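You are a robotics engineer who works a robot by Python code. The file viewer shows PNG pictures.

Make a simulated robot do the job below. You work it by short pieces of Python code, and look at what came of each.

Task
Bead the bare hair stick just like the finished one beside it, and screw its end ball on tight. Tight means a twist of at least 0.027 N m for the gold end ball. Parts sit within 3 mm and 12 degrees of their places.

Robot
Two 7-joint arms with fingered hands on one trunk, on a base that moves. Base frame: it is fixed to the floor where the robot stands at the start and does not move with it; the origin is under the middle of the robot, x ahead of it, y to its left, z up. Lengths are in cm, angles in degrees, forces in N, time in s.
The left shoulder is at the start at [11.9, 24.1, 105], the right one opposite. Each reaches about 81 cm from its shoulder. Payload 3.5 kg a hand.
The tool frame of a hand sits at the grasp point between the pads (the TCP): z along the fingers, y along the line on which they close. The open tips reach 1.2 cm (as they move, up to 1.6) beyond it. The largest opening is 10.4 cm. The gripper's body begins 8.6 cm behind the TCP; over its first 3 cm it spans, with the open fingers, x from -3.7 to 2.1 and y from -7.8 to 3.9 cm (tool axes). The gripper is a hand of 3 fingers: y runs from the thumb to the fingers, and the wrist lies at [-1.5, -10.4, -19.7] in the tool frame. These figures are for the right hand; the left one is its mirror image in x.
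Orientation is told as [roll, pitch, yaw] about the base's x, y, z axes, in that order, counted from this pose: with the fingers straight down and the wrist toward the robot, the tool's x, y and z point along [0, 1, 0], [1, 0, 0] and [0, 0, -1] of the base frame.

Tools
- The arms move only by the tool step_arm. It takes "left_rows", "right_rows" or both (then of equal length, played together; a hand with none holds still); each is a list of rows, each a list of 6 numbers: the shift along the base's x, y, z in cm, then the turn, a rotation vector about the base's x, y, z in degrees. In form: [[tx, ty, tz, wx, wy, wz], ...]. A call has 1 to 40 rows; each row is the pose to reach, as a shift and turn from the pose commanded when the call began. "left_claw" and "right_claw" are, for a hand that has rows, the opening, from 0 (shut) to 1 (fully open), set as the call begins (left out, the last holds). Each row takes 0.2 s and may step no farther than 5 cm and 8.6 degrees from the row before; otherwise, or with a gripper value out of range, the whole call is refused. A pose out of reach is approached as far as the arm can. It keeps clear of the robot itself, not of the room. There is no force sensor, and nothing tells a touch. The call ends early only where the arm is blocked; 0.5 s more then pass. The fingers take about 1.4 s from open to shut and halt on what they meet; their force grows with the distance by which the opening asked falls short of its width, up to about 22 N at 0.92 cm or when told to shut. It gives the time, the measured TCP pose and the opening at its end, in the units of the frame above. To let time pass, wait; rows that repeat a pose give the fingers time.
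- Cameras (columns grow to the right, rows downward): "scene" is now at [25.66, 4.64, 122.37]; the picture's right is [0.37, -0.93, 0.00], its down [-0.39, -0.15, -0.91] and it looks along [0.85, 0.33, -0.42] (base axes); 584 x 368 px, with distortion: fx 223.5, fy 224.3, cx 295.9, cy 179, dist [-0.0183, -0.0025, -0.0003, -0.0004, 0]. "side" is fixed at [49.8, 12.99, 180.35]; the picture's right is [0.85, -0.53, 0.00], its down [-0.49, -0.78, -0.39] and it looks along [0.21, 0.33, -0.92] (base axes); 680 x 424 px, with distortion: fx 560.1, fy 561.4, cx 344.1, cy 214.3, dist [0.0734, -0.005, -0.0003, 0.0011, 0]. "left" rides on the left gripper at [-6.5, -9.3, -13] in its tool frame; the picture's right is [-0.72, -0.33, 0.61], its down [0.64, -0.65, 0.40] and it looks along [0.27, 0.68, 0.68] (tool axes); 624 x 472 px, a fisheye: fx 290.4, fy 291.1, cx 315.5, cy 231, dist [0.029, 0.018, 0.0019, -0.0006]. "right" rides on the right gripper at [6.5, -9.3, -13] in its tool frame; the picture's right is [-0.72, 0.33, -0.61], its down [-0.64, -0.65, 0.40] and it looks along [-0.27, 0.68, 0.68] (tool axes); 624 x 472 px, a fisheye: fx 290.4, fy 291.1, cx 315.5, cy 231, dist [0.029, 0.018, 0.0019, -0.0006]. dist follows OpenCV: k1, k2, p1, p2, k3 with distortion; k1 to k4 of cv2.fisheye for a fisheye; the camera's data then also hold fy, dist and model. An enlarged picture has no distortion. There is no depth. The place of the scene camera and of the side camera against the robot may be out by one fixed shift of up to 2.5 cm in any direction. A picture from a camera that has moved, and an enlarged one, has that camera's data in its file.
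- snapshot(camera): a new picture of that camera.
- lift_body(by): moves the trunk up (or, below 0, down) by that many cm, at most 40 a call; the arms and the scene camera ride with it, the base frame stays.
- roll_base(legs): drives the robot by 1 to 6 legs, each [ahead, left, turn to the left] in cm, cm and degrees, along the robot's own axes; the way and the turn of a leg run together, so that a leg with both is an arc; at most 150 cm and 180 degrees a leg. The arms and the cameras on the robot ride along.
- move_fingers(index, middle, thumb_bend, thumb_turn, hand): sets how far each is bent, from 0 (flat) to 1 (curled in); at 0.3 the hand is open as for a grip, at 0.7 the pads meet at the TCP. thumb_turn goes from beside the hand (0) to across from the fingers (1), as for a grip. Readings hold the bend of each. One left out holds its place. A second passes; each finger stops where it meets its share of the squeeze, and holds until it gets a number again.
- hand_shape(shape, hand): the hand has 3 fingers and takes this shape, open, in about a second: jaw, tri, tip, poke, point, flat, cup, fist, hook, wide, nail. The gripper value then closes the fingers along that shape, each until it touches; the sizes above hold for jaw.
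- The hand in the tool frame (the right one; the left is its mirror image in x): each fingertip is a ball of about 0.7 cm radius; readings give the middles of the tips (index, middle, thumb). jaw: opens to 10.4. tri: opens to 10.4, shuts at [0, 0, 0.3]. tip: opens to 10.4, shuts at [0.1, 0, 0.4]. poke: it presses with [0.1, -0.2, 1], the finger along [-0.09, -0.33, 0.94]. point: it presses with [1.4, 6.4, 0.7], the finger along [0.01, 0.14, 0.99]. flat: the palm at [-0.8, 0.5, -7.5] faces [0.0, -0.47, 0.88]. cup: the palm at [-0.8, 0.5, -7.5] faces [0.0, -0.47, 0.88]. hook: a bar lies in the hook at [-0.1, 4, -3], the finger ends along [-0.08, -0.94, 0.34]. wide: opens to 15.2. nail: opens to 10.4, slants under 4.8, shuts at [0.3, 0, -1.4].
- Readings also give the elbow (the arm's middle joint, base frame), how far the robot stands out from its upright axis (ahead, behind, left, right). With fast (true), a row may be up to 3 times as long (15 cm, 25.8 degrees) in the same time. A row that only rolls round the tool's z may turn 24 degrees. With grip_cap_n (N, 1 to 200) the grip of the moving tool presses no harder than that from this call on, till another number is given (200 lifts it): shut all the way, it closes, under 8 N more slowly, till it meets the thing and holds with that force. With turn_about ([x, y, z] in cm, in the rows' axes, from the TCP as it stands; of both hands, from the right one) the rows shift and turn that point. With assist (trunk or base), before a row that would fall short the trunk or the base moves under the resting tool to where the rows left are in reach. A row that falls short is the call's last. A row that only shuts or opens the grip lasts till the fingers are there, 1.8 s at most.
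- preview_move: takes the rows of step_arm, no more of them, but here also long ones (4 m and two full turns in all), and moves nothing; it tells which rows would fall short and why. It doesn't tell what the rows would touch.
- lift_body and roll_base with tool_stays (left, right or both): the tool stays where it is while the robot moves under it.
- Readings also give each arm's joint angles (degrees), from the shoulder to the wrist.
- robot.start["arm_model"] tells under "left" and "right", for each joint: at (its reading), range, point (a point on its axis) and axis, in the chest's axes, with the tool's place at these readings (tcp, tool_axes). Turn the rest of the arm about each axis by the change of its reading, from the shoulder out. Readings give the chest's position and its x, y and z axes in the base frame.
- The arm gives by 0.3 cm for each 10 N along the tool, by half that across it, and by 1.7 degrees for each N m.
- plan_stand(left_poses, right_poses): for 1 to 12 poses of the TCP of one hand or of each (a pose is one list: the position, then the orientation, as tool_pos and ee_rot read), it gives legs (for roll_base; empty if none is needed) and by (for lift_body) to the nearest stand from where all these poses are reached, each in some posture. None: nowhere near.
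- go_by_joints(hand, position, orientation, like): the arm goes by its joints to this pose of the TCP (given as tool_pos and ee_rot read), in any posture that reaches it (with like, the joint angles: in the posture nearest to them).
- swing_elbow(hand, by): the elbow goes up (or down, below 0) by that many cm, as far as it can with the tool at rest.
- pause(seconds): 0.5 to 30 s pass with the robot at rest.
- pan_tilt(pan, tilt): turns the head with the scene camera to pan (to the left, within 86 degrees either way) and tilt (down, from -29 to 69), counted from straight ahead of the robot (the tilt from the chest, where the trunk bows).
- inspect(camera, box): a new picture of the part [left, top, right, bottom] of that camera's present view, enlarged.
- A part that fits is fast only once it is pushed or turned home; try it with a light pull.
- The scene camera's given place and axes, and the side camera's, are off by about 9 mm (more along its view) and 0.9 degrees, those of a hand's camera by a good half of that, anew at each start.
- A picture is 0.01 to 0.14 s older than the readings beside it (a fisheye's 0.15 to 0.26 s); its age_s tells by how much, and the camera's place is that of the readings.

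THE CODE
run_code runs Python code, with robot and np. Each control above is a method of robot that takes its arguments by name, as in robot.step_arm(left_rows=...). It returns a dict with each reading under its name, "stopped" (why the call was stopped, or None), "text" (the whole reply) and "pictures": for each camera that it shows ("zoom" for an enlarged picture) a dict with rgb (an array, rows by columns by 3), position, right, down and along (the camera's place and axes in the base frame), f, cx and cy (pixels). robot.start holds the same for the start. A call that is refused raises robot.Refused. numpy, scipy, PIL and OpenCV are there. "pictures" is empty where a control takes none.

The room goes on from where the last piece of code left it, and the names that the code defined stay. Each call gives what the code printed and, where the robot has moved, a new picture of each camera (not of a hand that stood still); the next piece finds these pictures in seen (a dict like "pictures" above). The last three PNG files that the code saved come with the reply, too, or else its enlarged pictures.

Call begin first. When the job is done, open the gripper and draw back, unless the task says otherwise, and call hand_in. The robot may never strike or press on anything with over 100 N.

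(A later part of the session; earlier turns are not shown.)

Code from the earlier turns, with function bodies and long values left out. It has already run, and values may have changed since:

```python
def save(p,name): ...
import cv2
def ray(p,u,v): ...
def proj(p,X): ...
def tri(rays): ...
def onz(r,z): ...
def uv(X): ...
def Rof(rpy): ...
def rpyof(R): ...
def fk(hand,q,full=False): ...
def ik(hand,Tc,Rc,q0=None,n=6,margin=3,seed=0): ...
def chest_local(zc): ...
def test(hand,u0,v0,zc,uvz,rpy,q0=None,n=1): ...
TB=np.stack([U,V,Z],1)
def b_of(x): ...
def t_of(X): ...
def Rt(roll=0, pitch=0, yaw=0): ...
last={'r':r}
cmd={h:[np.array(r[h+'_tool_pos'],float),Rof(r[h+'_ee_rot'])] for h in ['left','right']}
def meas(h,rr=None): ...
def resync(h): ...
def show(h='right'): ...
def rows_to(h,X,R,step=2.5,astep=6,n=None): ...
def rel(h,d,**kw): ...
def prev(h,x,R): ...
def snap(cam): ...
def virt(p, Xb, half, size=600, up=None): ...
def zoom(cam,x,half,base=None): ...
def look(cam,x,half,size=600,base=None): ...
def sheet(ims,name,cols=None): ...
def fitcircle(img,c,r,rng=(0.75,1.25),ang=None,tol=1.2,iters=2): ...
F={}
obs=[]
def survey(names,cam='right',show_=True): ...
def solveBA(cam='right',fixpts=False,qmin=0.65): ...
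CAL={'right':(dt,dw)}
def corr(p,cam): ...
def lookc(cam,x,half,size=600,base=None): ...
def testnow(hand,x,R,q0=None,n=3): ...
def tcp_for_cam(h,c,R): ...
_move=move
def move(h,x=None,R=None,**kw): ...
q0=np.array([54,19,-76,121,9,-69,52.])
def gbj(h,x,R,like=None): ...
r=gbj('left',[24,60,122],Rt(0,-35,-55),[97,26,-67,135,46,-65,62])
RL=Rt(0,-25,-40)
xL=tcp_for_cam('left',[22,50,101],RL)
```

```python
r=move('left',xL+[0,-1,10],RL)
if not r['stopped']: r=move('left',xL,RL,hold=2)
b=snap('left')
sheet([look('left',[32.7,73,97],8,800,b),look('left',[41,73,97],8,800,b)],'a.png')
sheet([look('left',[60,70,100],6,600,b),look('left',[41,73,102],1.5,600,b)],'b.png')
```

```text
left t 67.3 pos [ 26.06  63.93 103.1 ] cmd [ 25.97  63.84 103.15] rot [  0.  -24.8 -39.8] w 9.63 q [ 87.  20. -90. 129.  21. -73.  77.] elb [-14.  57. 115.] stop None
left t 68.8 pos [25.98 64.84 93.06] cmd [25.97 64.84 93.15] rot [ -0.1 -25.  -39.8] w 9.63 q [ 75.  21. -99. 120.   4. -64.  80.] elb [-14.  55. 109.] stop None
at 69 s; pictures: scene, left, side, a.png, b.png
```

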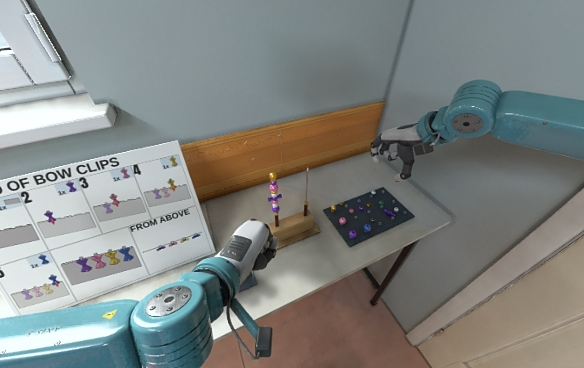

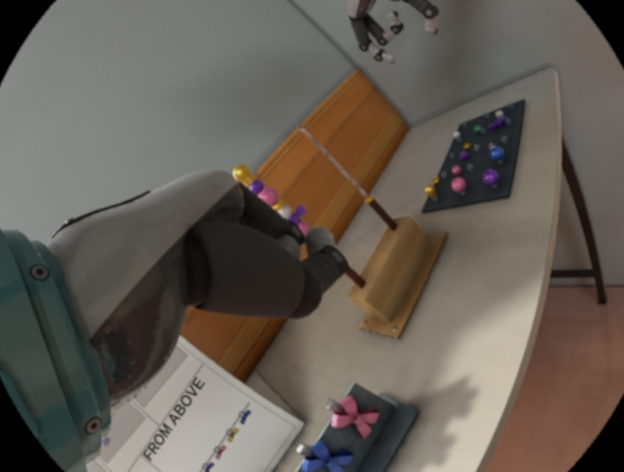

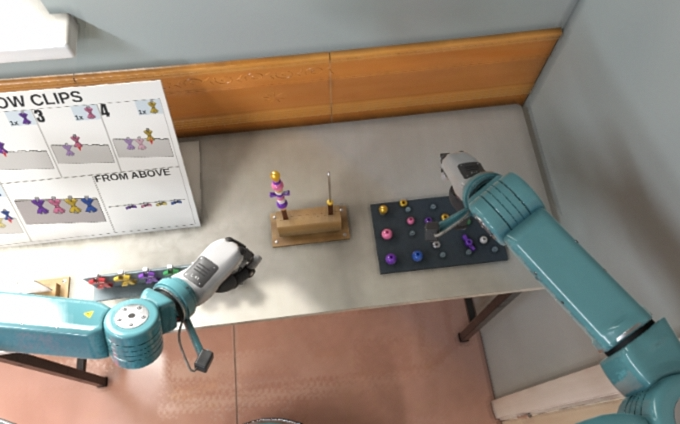

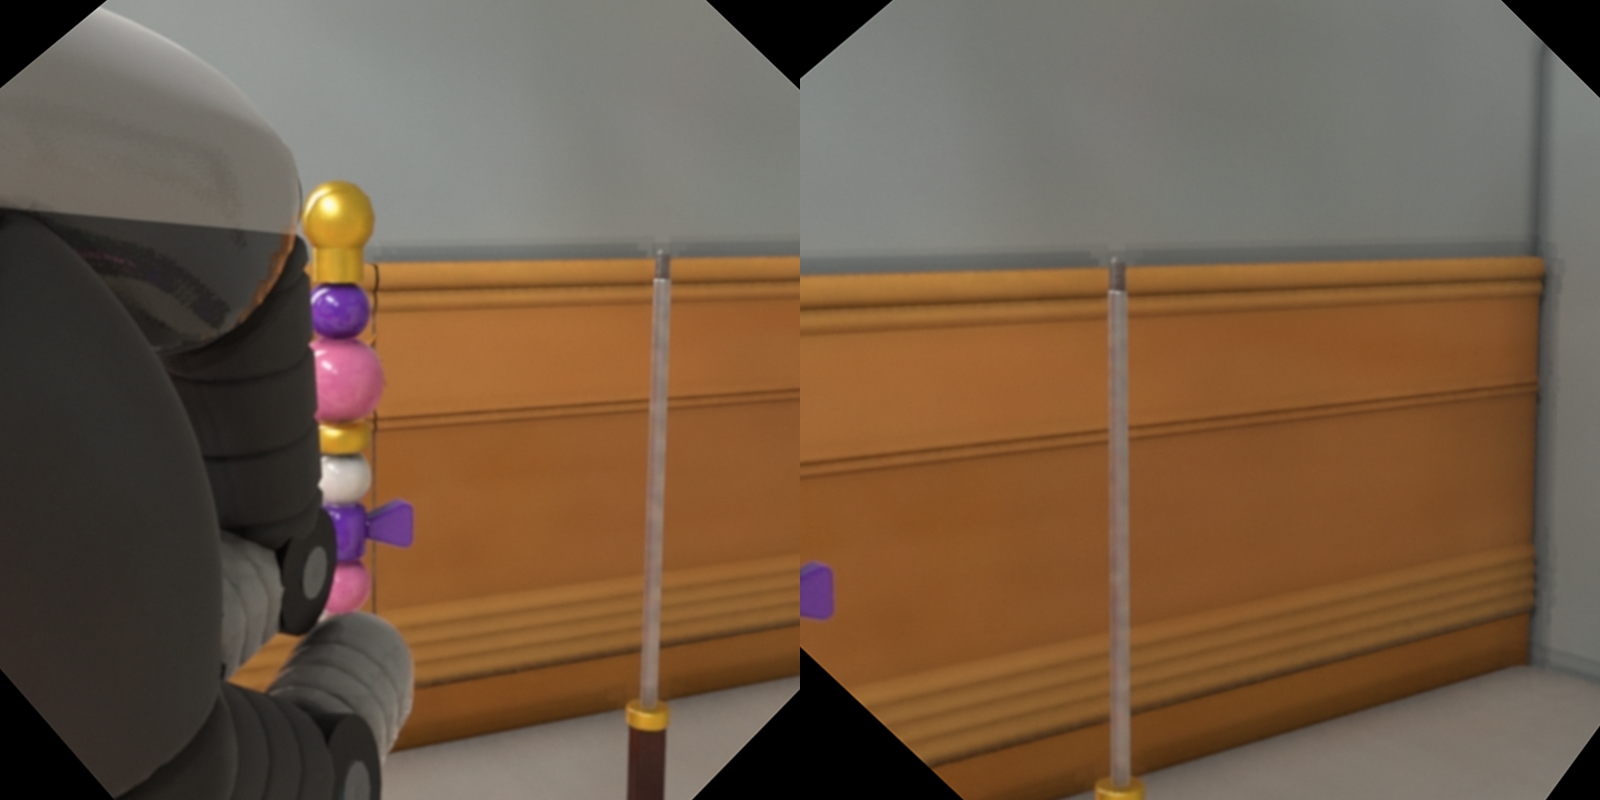

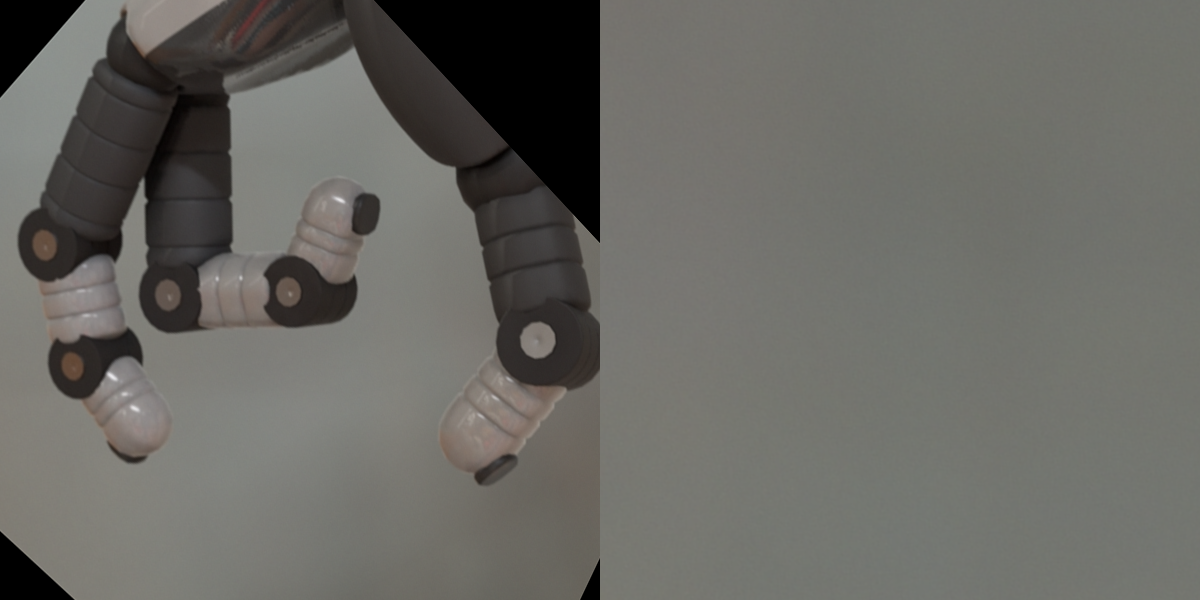

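```python
r=move('right',[46,60,103],Rt(yaw=23),hold=1)
ims=[];ims2=[]
for sh in ['nail','tip','tri','jaw']:
    r=robot.hand_shape(shape=sh,hand='right'); last['r']=r
    r=move('right',claw=1.4/10.4,hold=8,quiet=True)
    print(sh,r['right_gripper_width'],r['right_fingertips'],r['right_bend'])
    ims.append(look('left',[46,60,105],4.5,450)); ims2.append(lookc('right',[46,60,103.5],4,450))
sheet(ims+ims2,'a.png',4)
```

```text
right t 70.8 pos [ 46.03  60.06 102.94] cmd [ 46.  60. 103.] rot [-0.4  0.1 23. ] w 6.19 q [ 84.  88. -72. 142.  73. -63.  36.] elb [ 72.  32. 121.] stop None
nail 1.51 [[0.28, 1.52, -1.46], [-0.92, -0.42, -4.67], [0.19, -1.41, -1.55]] [0.73, 0.93, 0.5, 1.0]
tip 1.34 [[0.02, 1.3, 0.45], [-0.92, -0.42, -4.67], [0.03, -1.43, 0.33]] [0.65, 0.93, 0.65, 1.0]
tri 1.4 [[0.91, 1.36, 0.39], [-0.84, 1.43, 0.38], [-0.03, -1.52, 0.32]] [0.65, 0.64, 0.65, 1.0]
jaw 1.5 [[0.54, 1.43, 0.39], [-1.08, 1.39, 0.4], [0.0, -1.43, 0.35]] [0.65, 0.65, 0.65, 1.0]
at 89 s; pictures: scene, right, side, a.png
```

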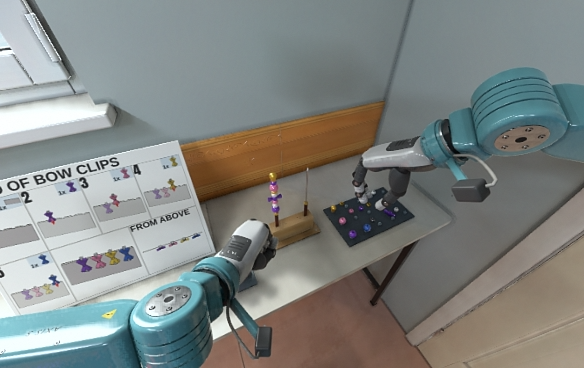

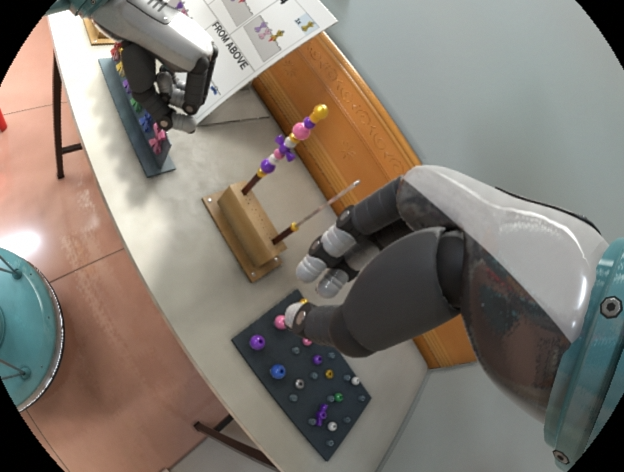

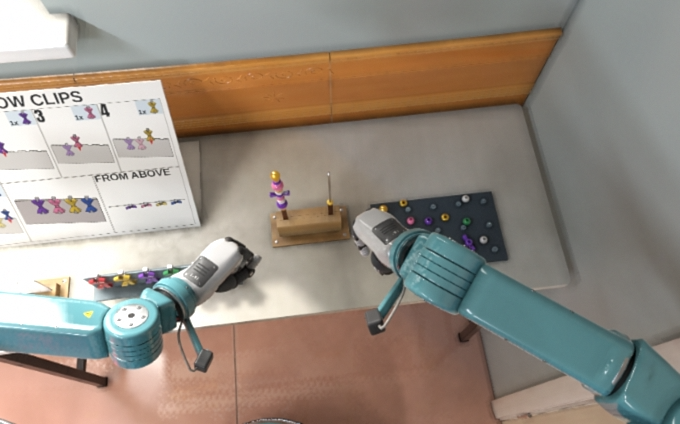

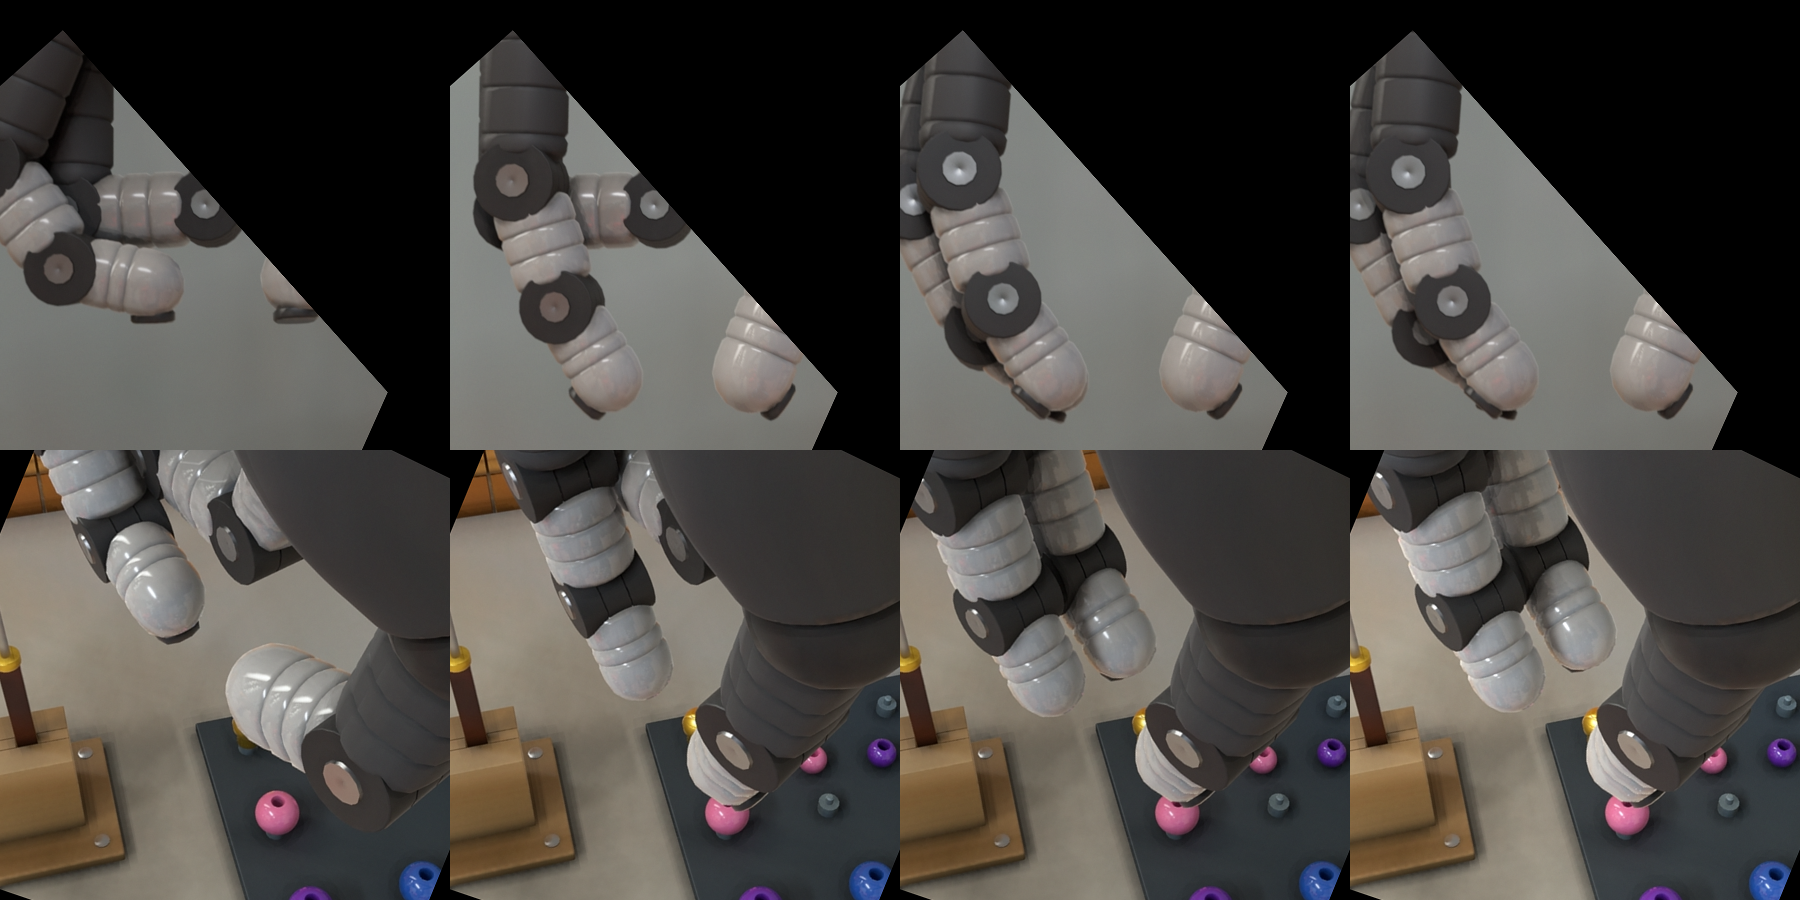

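```python
def ortho(p,u0,u1,v0,v1,z,s=50):
    us,vs=np.meshgrid(np.arange(u0,u1,1/s),np.arange(v1,v0,-1/s))
    X=np.stack([us,vs,np.full_like(us,z)],-1)@TB.T-p['position']
    c=np.stack([X@p['right'],X@p['down'],X@p['along']],-1)
    im=cv2.remap(p['rgb'],(p['cx']+p['f']*c[...,0]/c[...,2]).astype('f4'),(p['cy']+p['f']*c[...,1]/c[...,2]).astype('f4'),cv2.INTER_CUBIC)
    for u in range(int(np.ceil(u0)),int(u1)+1):
        x=int(round((u-u0)*s)); cv2.line(im,(x,0),(x,8),(255,255,0)); cv2.putText(im,str(u),(x-8,20),0,0.4,(255,255,0))
    for v in range(int(np.ceil(v0)),int(v1)+1):
        y=int(round((v1-v)*s)); cv2.line(im,(0,y),(8,y),(255,255,0)); cv2.putText(im,str(v),(10,y+4),0,0.4,(255,255,0))
    return im
r=robot.hand_shape(shape='nail',hand='right'); last['r']=r
r=move('right',[54,62,103],Rt(),claw=0.6)
r=move('right',[68,72,95],Rt(0,22,0),hold=2)
b=snap('right')
z1=corr(zoom('right',[56,72,79.3],7.5,b),'right'); z2=corr(zoom('right',[66,72,79.3],7.5,b),'right')
sheet([ortho(z1,48,62,64,80,79.3),ortho(z2,60,74,64,80,79.3)],'a.png')
```

```text
right t 91.0 pos [ 54.05  61.98 102.77] cmd [ 54.  62. 103.] rot [0.1 0.3 0. ] w 6.25 q [ 82.  94. -71. 137.  67. -66.  48.] elb [ 72.  29. 122.] stop None
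right t 93.2 pos [67.95 72.1  94.98] cmd [68. 72. 95.] rot [ 0.1 22.2  0.4] w 6.25 q [ 80.  68. -72.  74.  82. -75.   5.] elb [ 69.  42. 117.] stop None
at 93 s; pictures: scene, right, side, a.png
```

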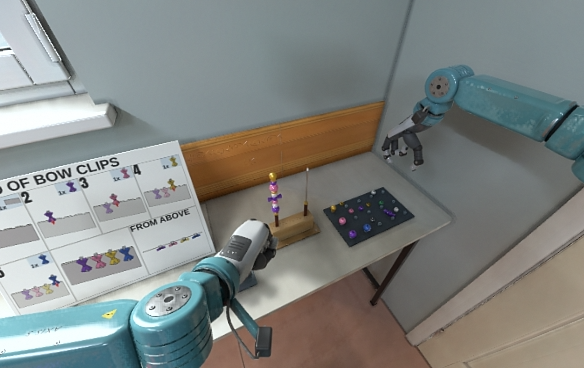

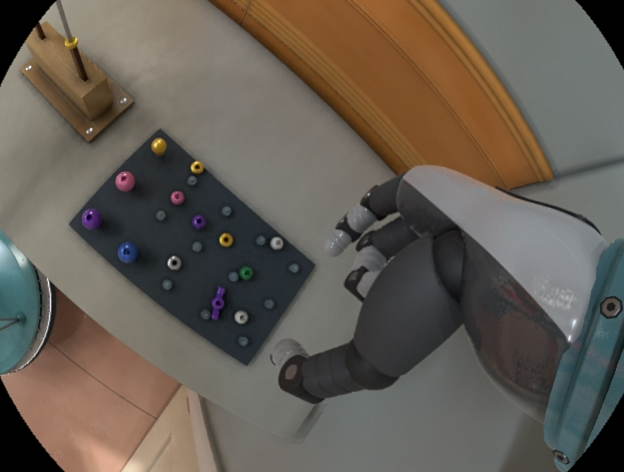

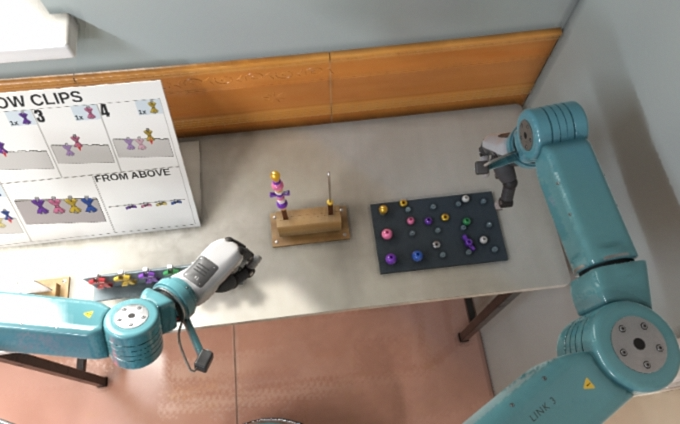

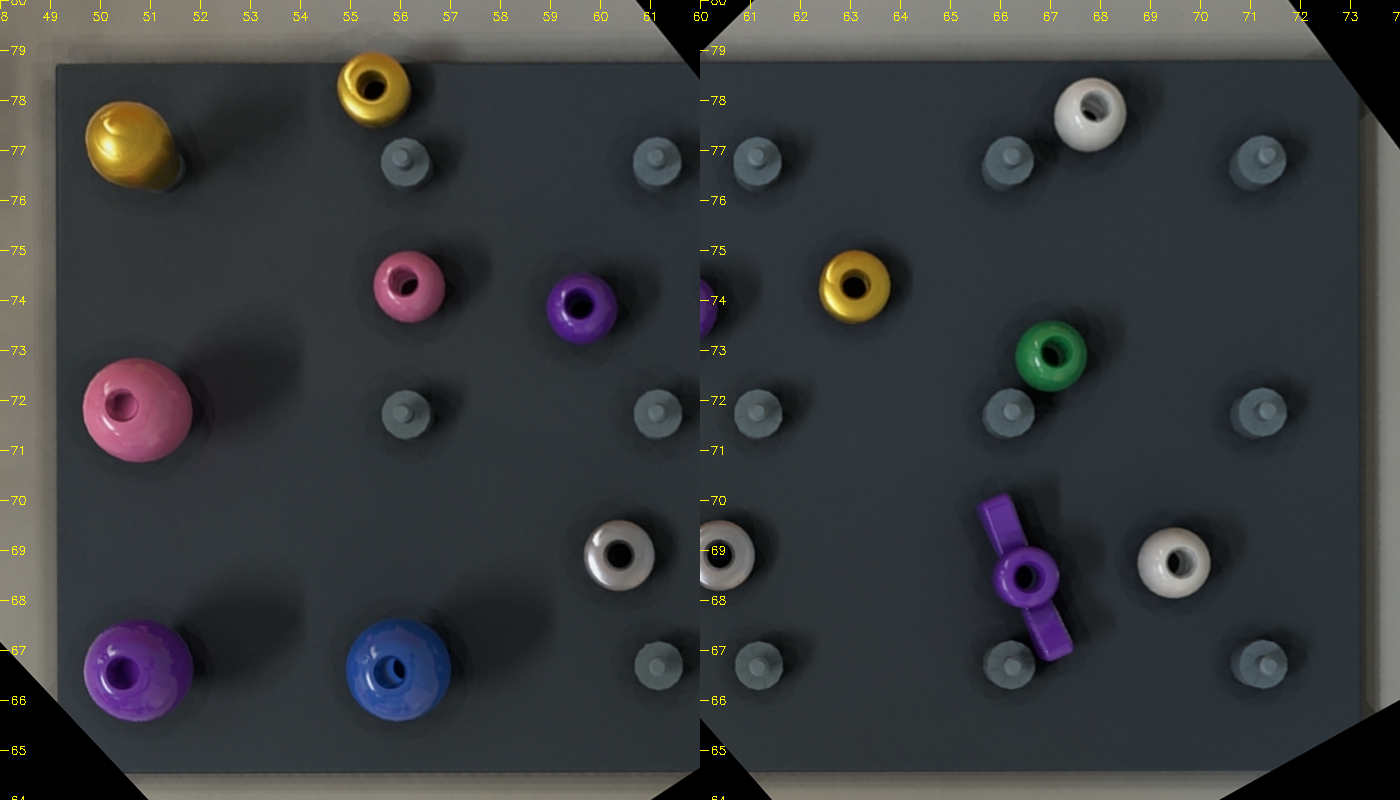

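```python
F['gold1']=[np.array([55.5,78.15,79.1]),.7]; F['gold2']=[np.array([63.1,74.22,79.1]),.7]; F['bow']=[np.array([66.47,68.47,79.45]),.65]
r=move('right',[56,72,108],Rt(),claw=0.6)
tipv=[];colv=[];bowv=[]
for x,rot in [([46,74,106],(0,0,-35)),([43,76,106],(0,0,20)),([42,76,106],(0,0,85))]:
    r=move('right',x,Rt(*rot),hold=2)
    b=snap('right')
    tipv.append(lookc('right',[41,73,100],1.5,400,b)); colv.append(lookc('right',[41,73,88.5],1.5,400,b)); bowv.append(lookc('right',[32.7,73,94.5],2.5,400,b))
b=snap('left')
tipv.append(look('left',[41,73,100],1.5,400,b)); colv.append(look('left',[41,73,88.5],1.5,400,b)); bowv.append(look('left',[32.7,73,94.5],2.5,400,b))
sheet(tipv+colv+bowv,'a.png',4)
```

```text
right t 95.2 pos [ 56.04  71.86 107.85] cmd [ 56.  72. 108.] rot [-0.1  0.2  0.1] w 6.25 q [ 85.  76. -63. 112.  72. -75.  35.] elb [ 71.  38. 120.] stop None
right t 96.9 pos [ 46.07  73.95 106.01] cmd [ 46.  74. 106.] rot [ -0.1   0.2 -35. ] w 6.25 q [  91.   51.  -72.  114.   54. -106.   87.] elb [ 64.  49. 119.] stop None
right t 99.3 pos [ 43.01  76.04 105.88] cmd [ 43.  76. 106.] rot [-0.2  0.  20.2] w 6.25 q [ 87.  58. -67. 107.  72. -72.  29.] elb [ 66.  46. 118.] stop None
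right t 102.0 pos [ 41.93  76.14 105.94] cmd [ 42.  76. 106.] rot [-0.1 -0.1 85. ] w 6.25 q [ 87.  45. -62.  76. 108. -87. -55.] elb [ 62.  52. 118.] stop None
at 102 s; pictures: scene, right, side, a.png
```

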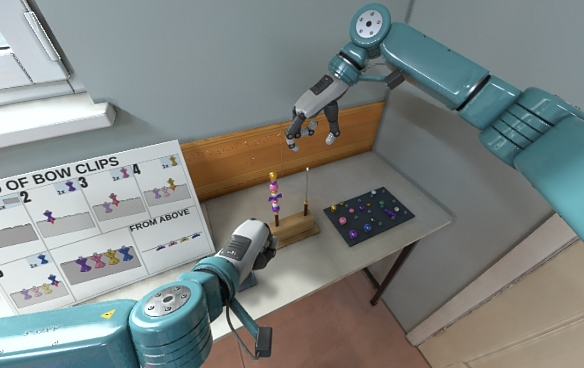

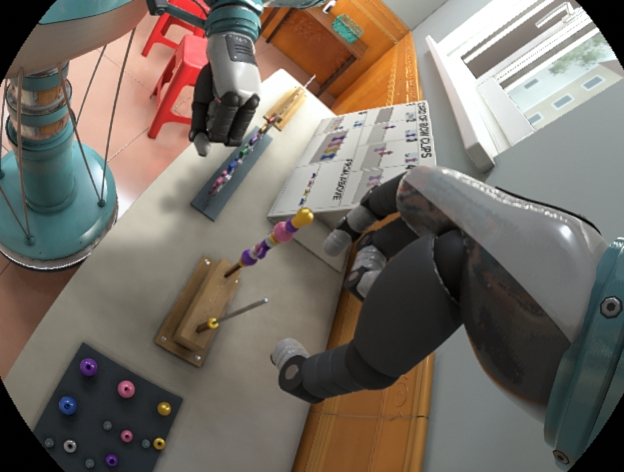

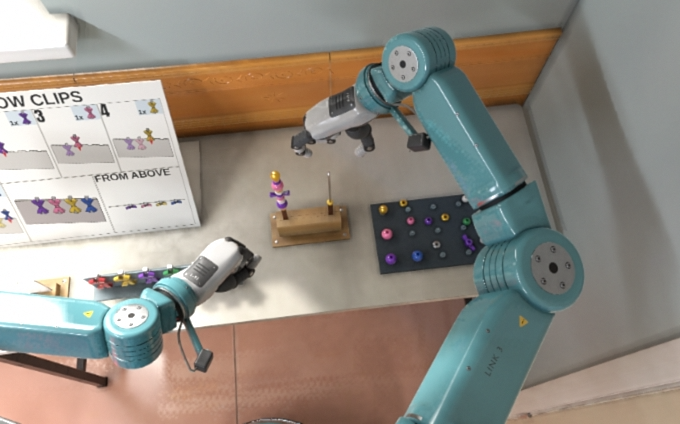

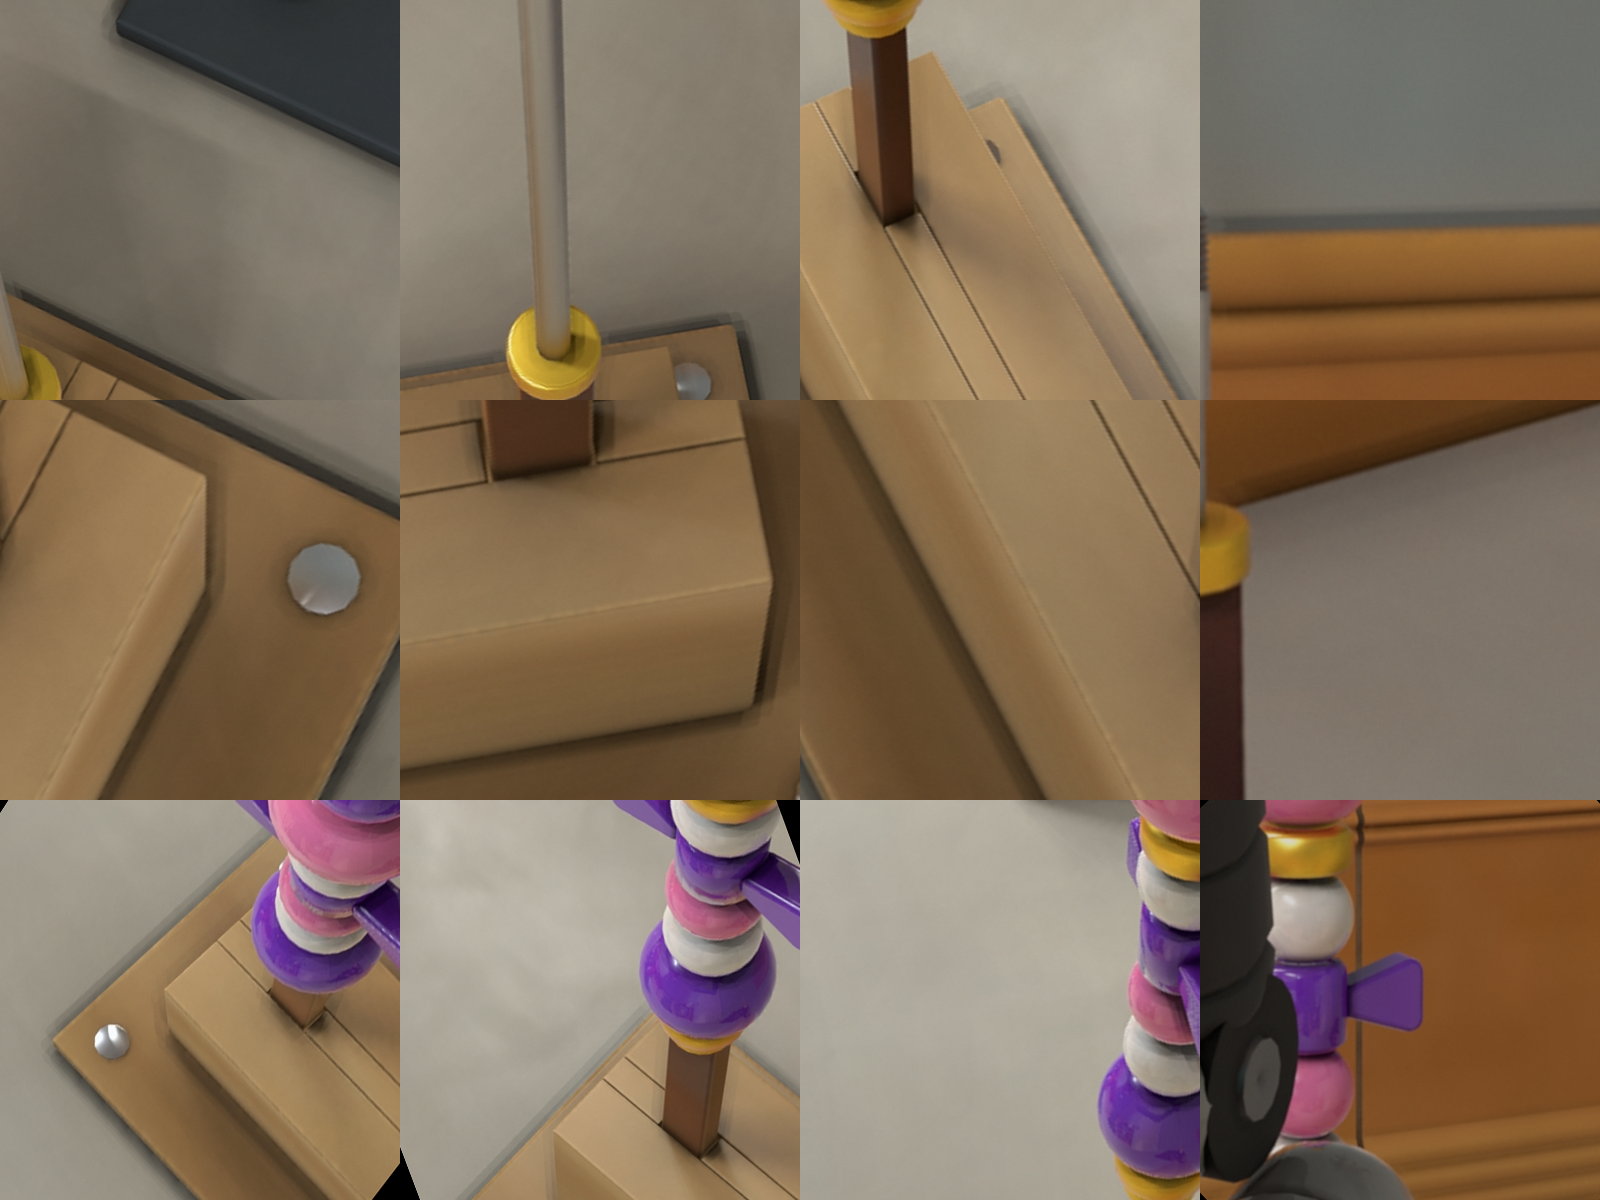

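```python
ims=survey(['Bpurple','Bpink','Bblue','pink','purple','white1','white2','green','ball'],'left'); sheet(ims,'b.png',5)
b=corr(snap('right'),'right'); bl=snap('left')
tip0=t_of(tri([ray(b,267,300),ray(bl,301,128)])[0]); col0=t_of(tri([ray(b,213,323),ray(bl,369,200)])[0]); top0=t_of(tri([ray(b,304,216),ray(bl,241,173)])[0])
print(tip0,col0,top0)
bow0=np.array([top0[0],top0[1],94.6])
tipv=[];colv=[];bowv=[];topv=[]
for x,rot in [([42,76,106],(0,0,85)),([43,77,106],(0,0,20)),([46,76,106],(0,0,-35))]:
    r=move('right',x,Rt(*rot),hold=2)
    b=snap('right')
    tipv.append(lookc('right',tip0,1.5,400,b)); colv.append(lookc('right',col0,1.5,400,b)); bowv.append(lookc('right',bow0,2.5,400,b))
b=snap('left')
tipv.append(look('left',tip0,1.5,400,b)); colv.append(look('left',col0,1.5,400,b)); bowv.append(look('left',bow0,2.5,400,b))
sheet(tipv+colv+bowv,'a.png',4)
```

```text
[40.6  75.81 99.5 ] [40.6  75.65 88.04] [ 32.17  75.54 100.84]
right t 102.7 pos [ 41.91  76.15 105.91] cmd [ 42.  76. 106.] rot [-0.1  0.  84.9] w 6.25 q [ 87.  45. -62.  76. 108. -87. -54.] elb [ 62.  52. 118.] stop None
right t 105.4 pos [ 43.08  76.99 105.94] cmd [ 43.  77. 106.] rot [-0.1 -0.2 20. ] w 6.25 q [ 88.  57. -69. 105.  72. -71.  28.] elb [ 66.  47. 119.] stop None
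right t 108.1 pos [ 45.9   75.88 105.93] cmd [ 46.  76. 106.] rot [ -0.1   0.  -34.8] w 6.25 q [  91.   49.  -73.  109.   52. -103.   85.] elb [ 63.  50. 120.] stop None
at 108 s; pictures: scene, right, side, b.png, a.png
```

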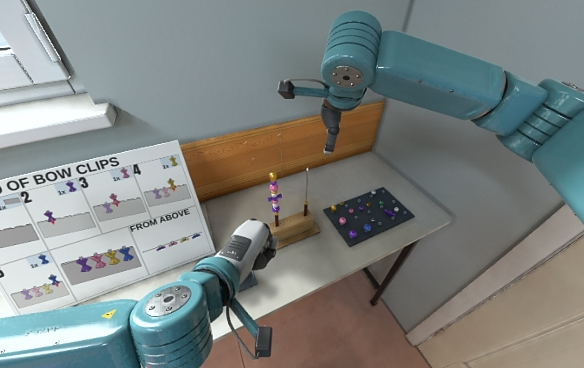

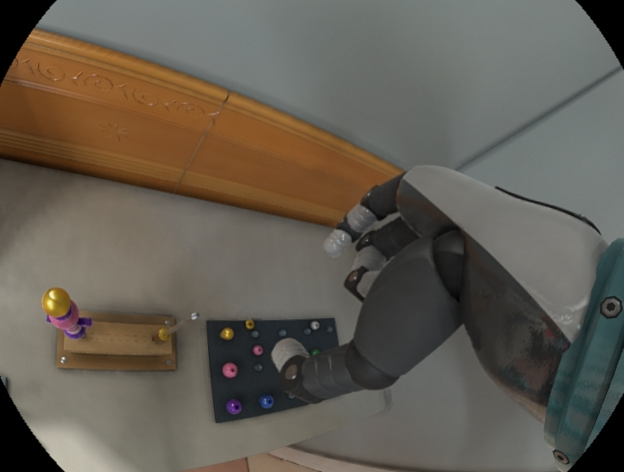

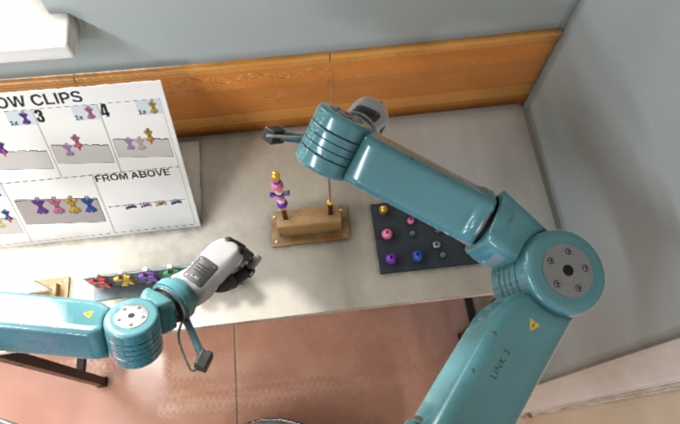

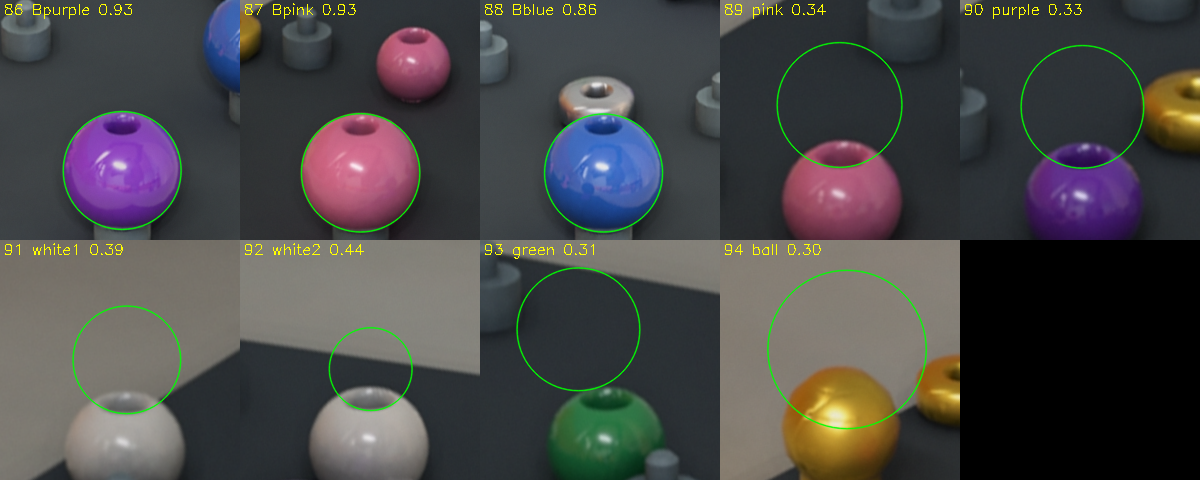

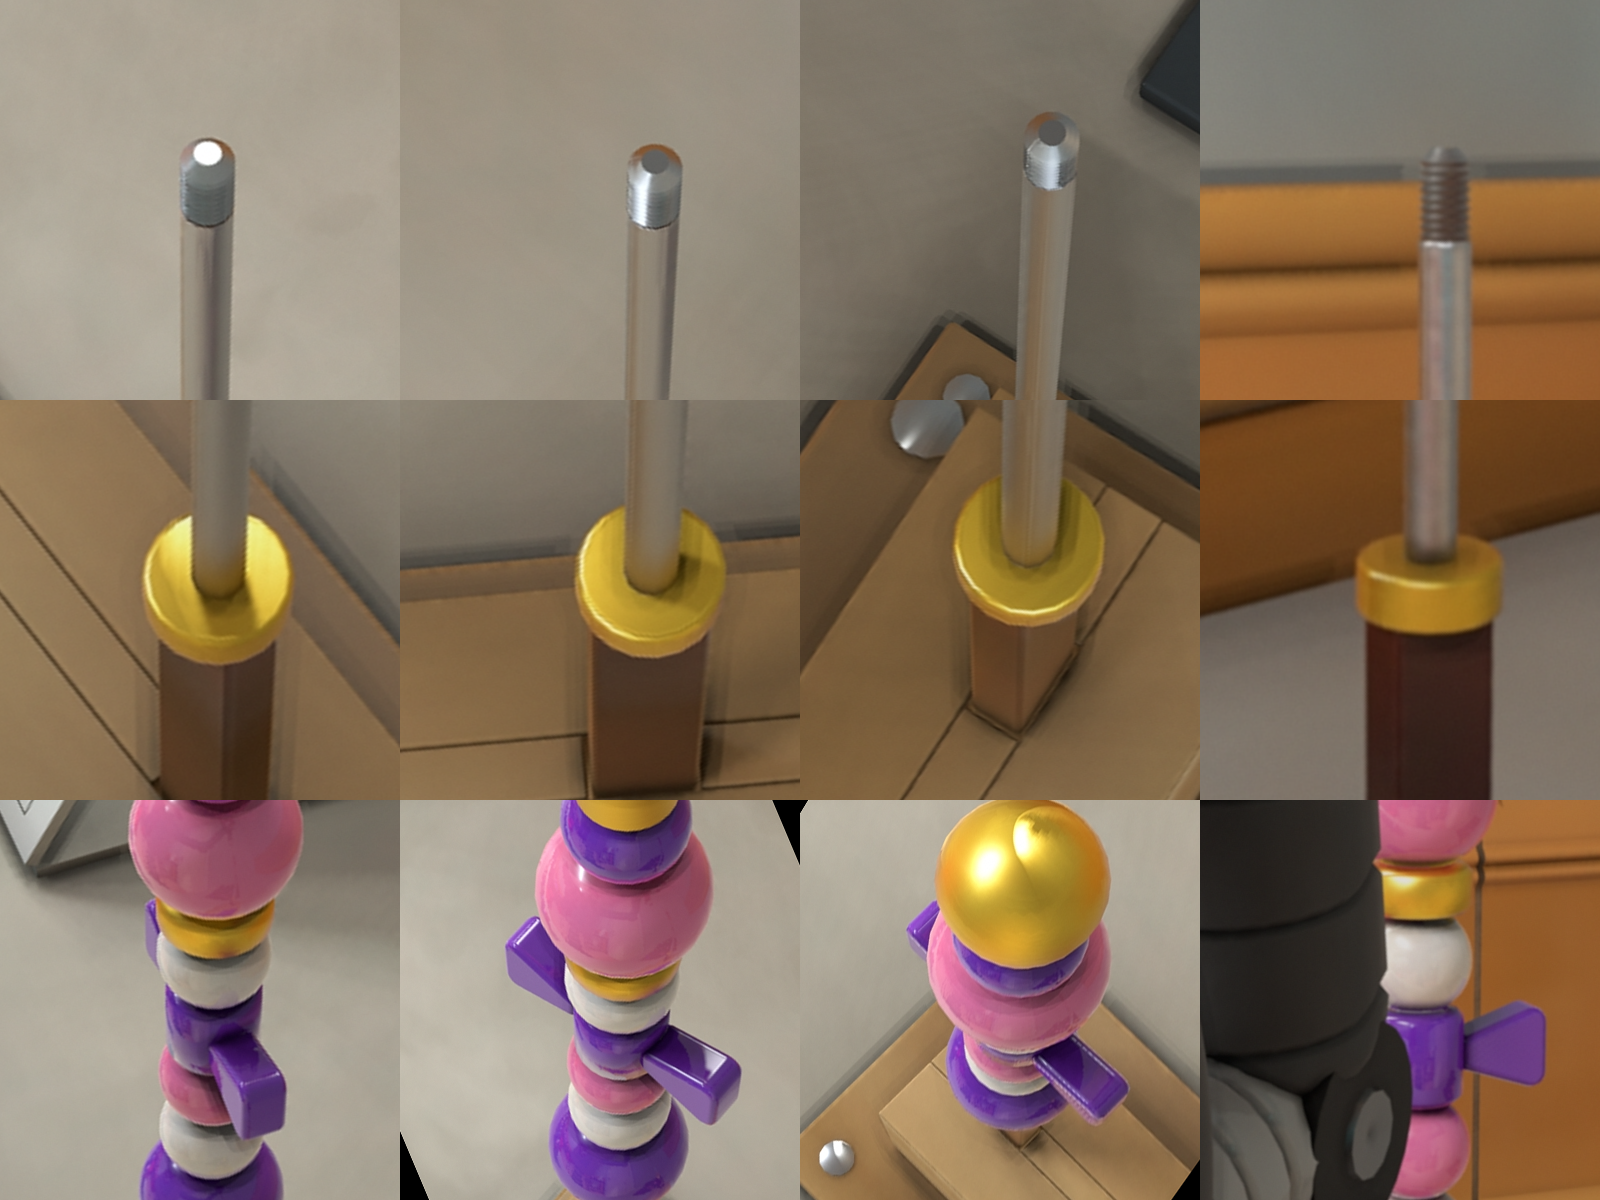

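```python
tipR=[ray(tipv[0],208,153),ray(tipv[1],254,162),ray(tipv[2],252,132)]
X,e=tri(tipR); TIP=t_of(X); print('tip',TIP,e)
X,e=tri([ray(colv[0],218,173),ray(colv[1],251,171),ray(colv[2],229,140)]); COL=t_of(X); print('col',COL,e)
# left camera calibration
for o in obs:
    if o['cam']=='left' and o['q']<0.65: o['q']=0
bl=snap('left'); Rc=np.stack([bl['right'],bl['down'],bl['along']],1)
F['tip']=[TIP,.2];F['col']=[COL,.5]
obs.append(dict(name='tip',cam='left',ray=ray(tipv[3],245,147),ang=0,q=1,C=np.array(bl['position']),Rc=Rc))
obs.append(dict(name='col',cam='left',ray=ray(colv[3],230,158),ang=0,q=1,C=np.array(bl['position']),Rc=Rc))
dtl,dwl,_=solveBA('left',True); CAL['left']=(dtl,dwl)
# bow wing direction from long top edges
for v,a,b_ in [(bowv[1],(120,135),(327,270)),(bowv[2],(117,120),(313,285))]:
    p1=t_of(onz(ray(v,*a),95.1));p2=t_of(onz(ray(v,*b_),95.1)); d=p2-p1; print(p1,p2,np.degrees(np.arctan2(d[1],d[0])),np.linalg.norm(d))
for v,a,b_ in [(colv[1],(0,349),(400,315)),(colv[2],(152,400),(362,122))]:
    p1=t_of(onz(ray(v,*a),84));p2=t_of(onz(ray(v,*b_),84)); d=p2-p1; print('slot',np.degrees(np.arctan2(d[1],d[0])))
```

```text
tip [ 40.93  75.57 100.66] [0.078, 0.078, 0.015]
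col [40.91 75.56 89.19] [0.062, 0.091, 0.031]
dt [-0.31 -0.4  -0.05] dw [ 0.38 -0.31 -0.18] sd [0.18 0.18 0.09 0.29 0.27 0.14 0.01 0.01 0.01] rms 0.0022325962970144247
[[-0.   -0.    0.01 -0.   -0.01 -0.  ]
 [ 0.    0.   -0.    0.    0.01  0.  ]]
Bblue [56.27 66.62 80.34] r 0.986
Bpink [51.25 71.61 80.34] r 0.990
Bpurple [51.27 66.61 80.34] r 0.986
col [40.91 75.56 89.19] r 0.000
tip [ 40.93  75.57 100.66] r 0.000
[30.99 75.41 95.1 ] [34.11 75.59 95.1 ] 3.3556214661337593 3.1249888780660617
[30.81 75.45 95.1 ] [33.96 75.7  95.1 ] 4.490804055935912 3.156286150268961
slot 0.012854574451607096
slot -3.8989906744163365
at 108 s; pictures: none, as the robot has not moved
```

```python
def tips(rr=None):
    rr=rr or last['r']; X,R=meas('right',rr)
    return np.array([t_of(X+R@np.array(f)) for f in rr['right_fingertips']])
def mark(v,x,rad=None,col=(0,255,0)):
    im=v['rgb']; c=proj(v,b_of(x)); d=np.linalg.norm(b_of(x)-v['position'])
    cv2.drawMarker(im,(int(round(c[0])),int(round(c[1]))),col,cv2.MARKER_CROSS,8,1)
    if rad: cv2.circle(im,(int(c[0]*16),int(c[1]*16)),int(rad/d*v['f']*16),col,1,cv2.LINE_AA,4)
def both(x,half=2.5,size=600,marks=(),tipmarks=True,cams=('right','left')):
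    out=[]
    for cam in cams:
        v=lookc(cam,x,half,size); v['raw']=v['rgb'].copy()
        if tipmarks:
            for k in (0,2): mark(v,tips()[k],0.65,(255,255,0))
        for m in marks: mark(v,*m)
        out.append(v)
    return out
def tcp_for(x,R,off): return t_of(b_of(x)-R@np.array(off,float))
MAT=78.8
r=move('right',[54,75,106],Rt())
r=move('right',[63.2,74.2,92],Rt(),claw=2.5/10.4)
r=move('right',[63.3,74.3,81],Rt(),hold=3)
print(r['right_fingertips'])
vs=both(F['gold2'][0]+[0,0,1.5],3.5,750,[(F['gold2'][0],0.7)])
sheet(vs,'a.png')
```

```text
right t 109.8 pos [ 54.08  75.02 105.88] cmd [ 54.  75. 106.] rot [-0.2 -0.1  0.2] w 6.25 q [ 86.  70. -67. 108.  68. -73.  38.] elb [ 70.  41. 119.] stop None
right t 111.5 pos [63.15 74.08 91.89] cmd [63.2 74.2 92. ] rot [-0.2 -0.1  0.1] w 2.57 q [ 72.  78. -78.  97.  67. -45.  27.] elb [ 71.  37. 117.] stop None
right t 113.2 pos [63.16 74.24 80.91] cmd [63.3 74.3 81. ] rot [-0.1  0.   0.1] w 2.57 q [ 61.  70. -81.  86.  58. -30.  32.] elb [ 69.  39. 113.] stop None
[[0.13, 1.99, -1.36], [-0.87, -0.4, -4.69], [0.25, -2.0, -1.52]]
at 113 s; pictures: scene, right, side, a.png
```

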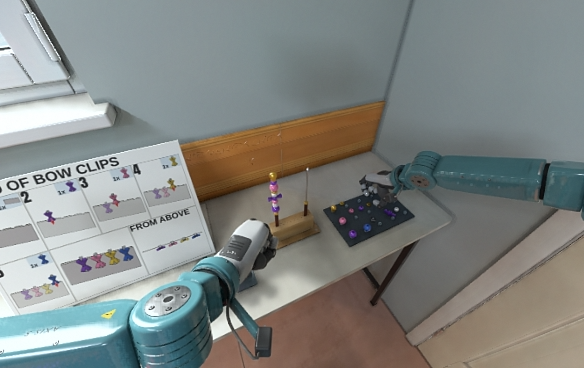

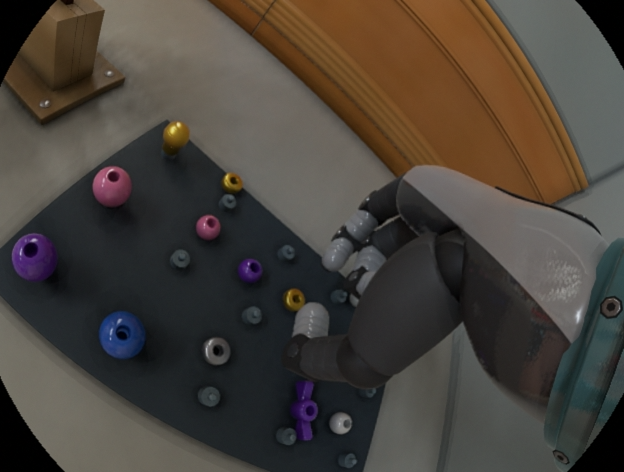

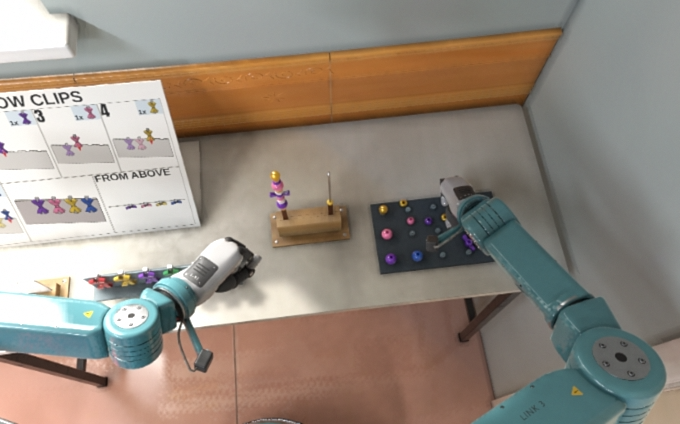

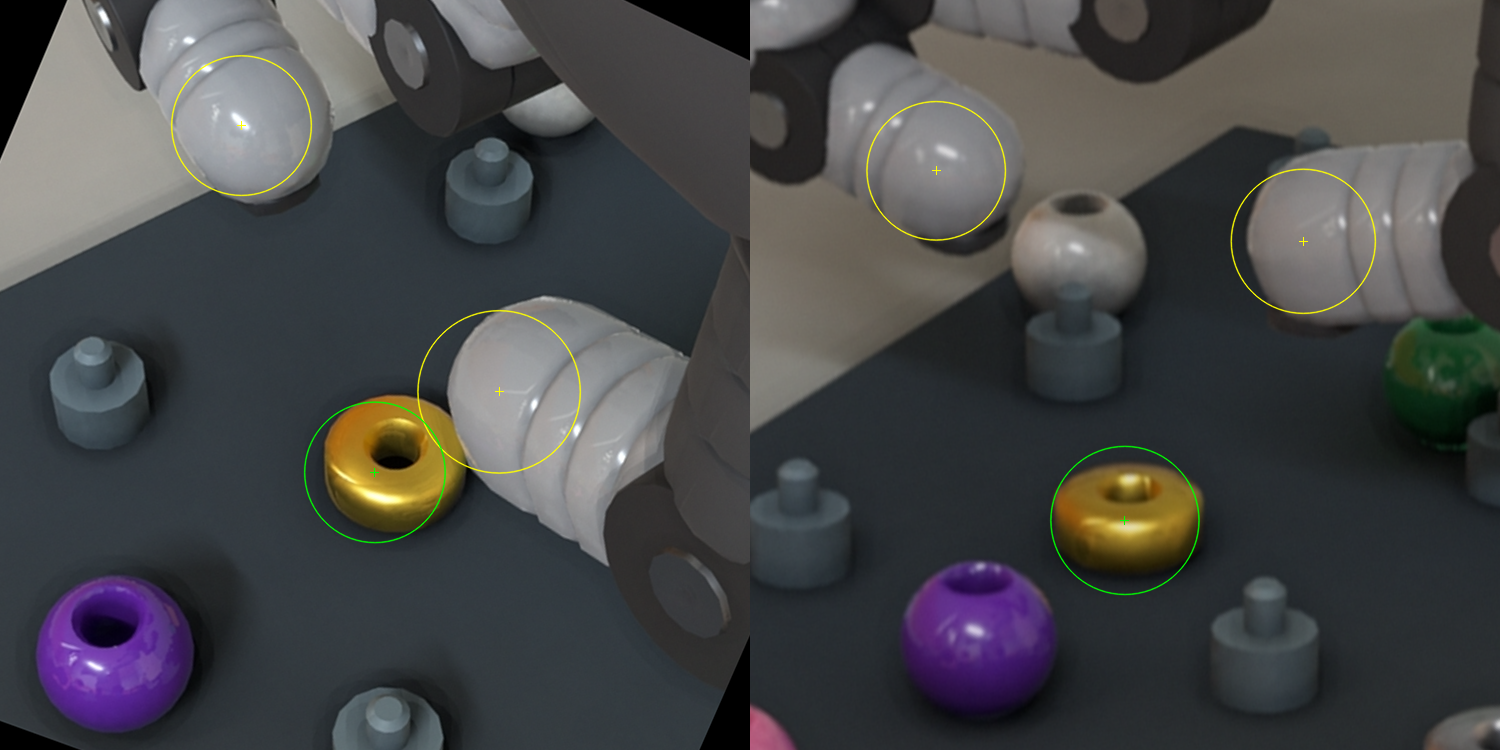

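```python
def T2(vs,a,b):
    X,e=tri([ray(vs[0],*a),ray(vs[1],*b)]); return t_of(X),e[0]
ix,e1=T2(vs,(254,126),(200,168)); tb,e2=T2(vs,(541,390),(577,238)); sp,e3=T2(vs,(396,463),(378,518))
print(ix,e1,tb,e2,sp,e3); print(tips()); print('mid',(ix+tb)/2)
print(t_of(onz(ray(vs[0],396,463),79.1)), t_of(onz(ray(vs[0],115,654),79.45)),F['purple'][0])
```

```text
[63.1  76.12 82.29] 0.005 [63.24 72.14 82.35] 0.031 [63.4  74.32 78.96] 0.039
[[63.02 76.23 82.27]
 [64.02 73.84 85.6 ]
 [62.91 72.24 82.43]]
mid [63.17 74.13 82.32]
[63.34 74.19 79.1 ] [59.85 73.68 79.45] [59.75 73.72 79.45]
at 113 s; pictures: none, as the robot has not moved
```

```python
r=move('right',[63.5,74.38,78.7],Rt(),step=0.8,hold=2)
print(r['right_fingertips'])
vs=both([63.3,74.25,79.4],3,750,[([63.3,74.25,79.1],0.7)])
sheet(vs,'a.png')
```

```text
right t 114.3 pos [63.49 74.33 78.6 ] cmd [63.5  74.38 78.7 ] rot [-0.1  0.   0.1] w 2.57 q [ 59.  67. -81.  82.  58. -27.  32.] elb [ 69.  40. 112.] stop None
[[0.13, 1.99, -1.36], [-0.87, -0.4, -4.69], [0.25, -2.0, -1.52]]
at 114 s; pictures: scene, right, side, a.png
```

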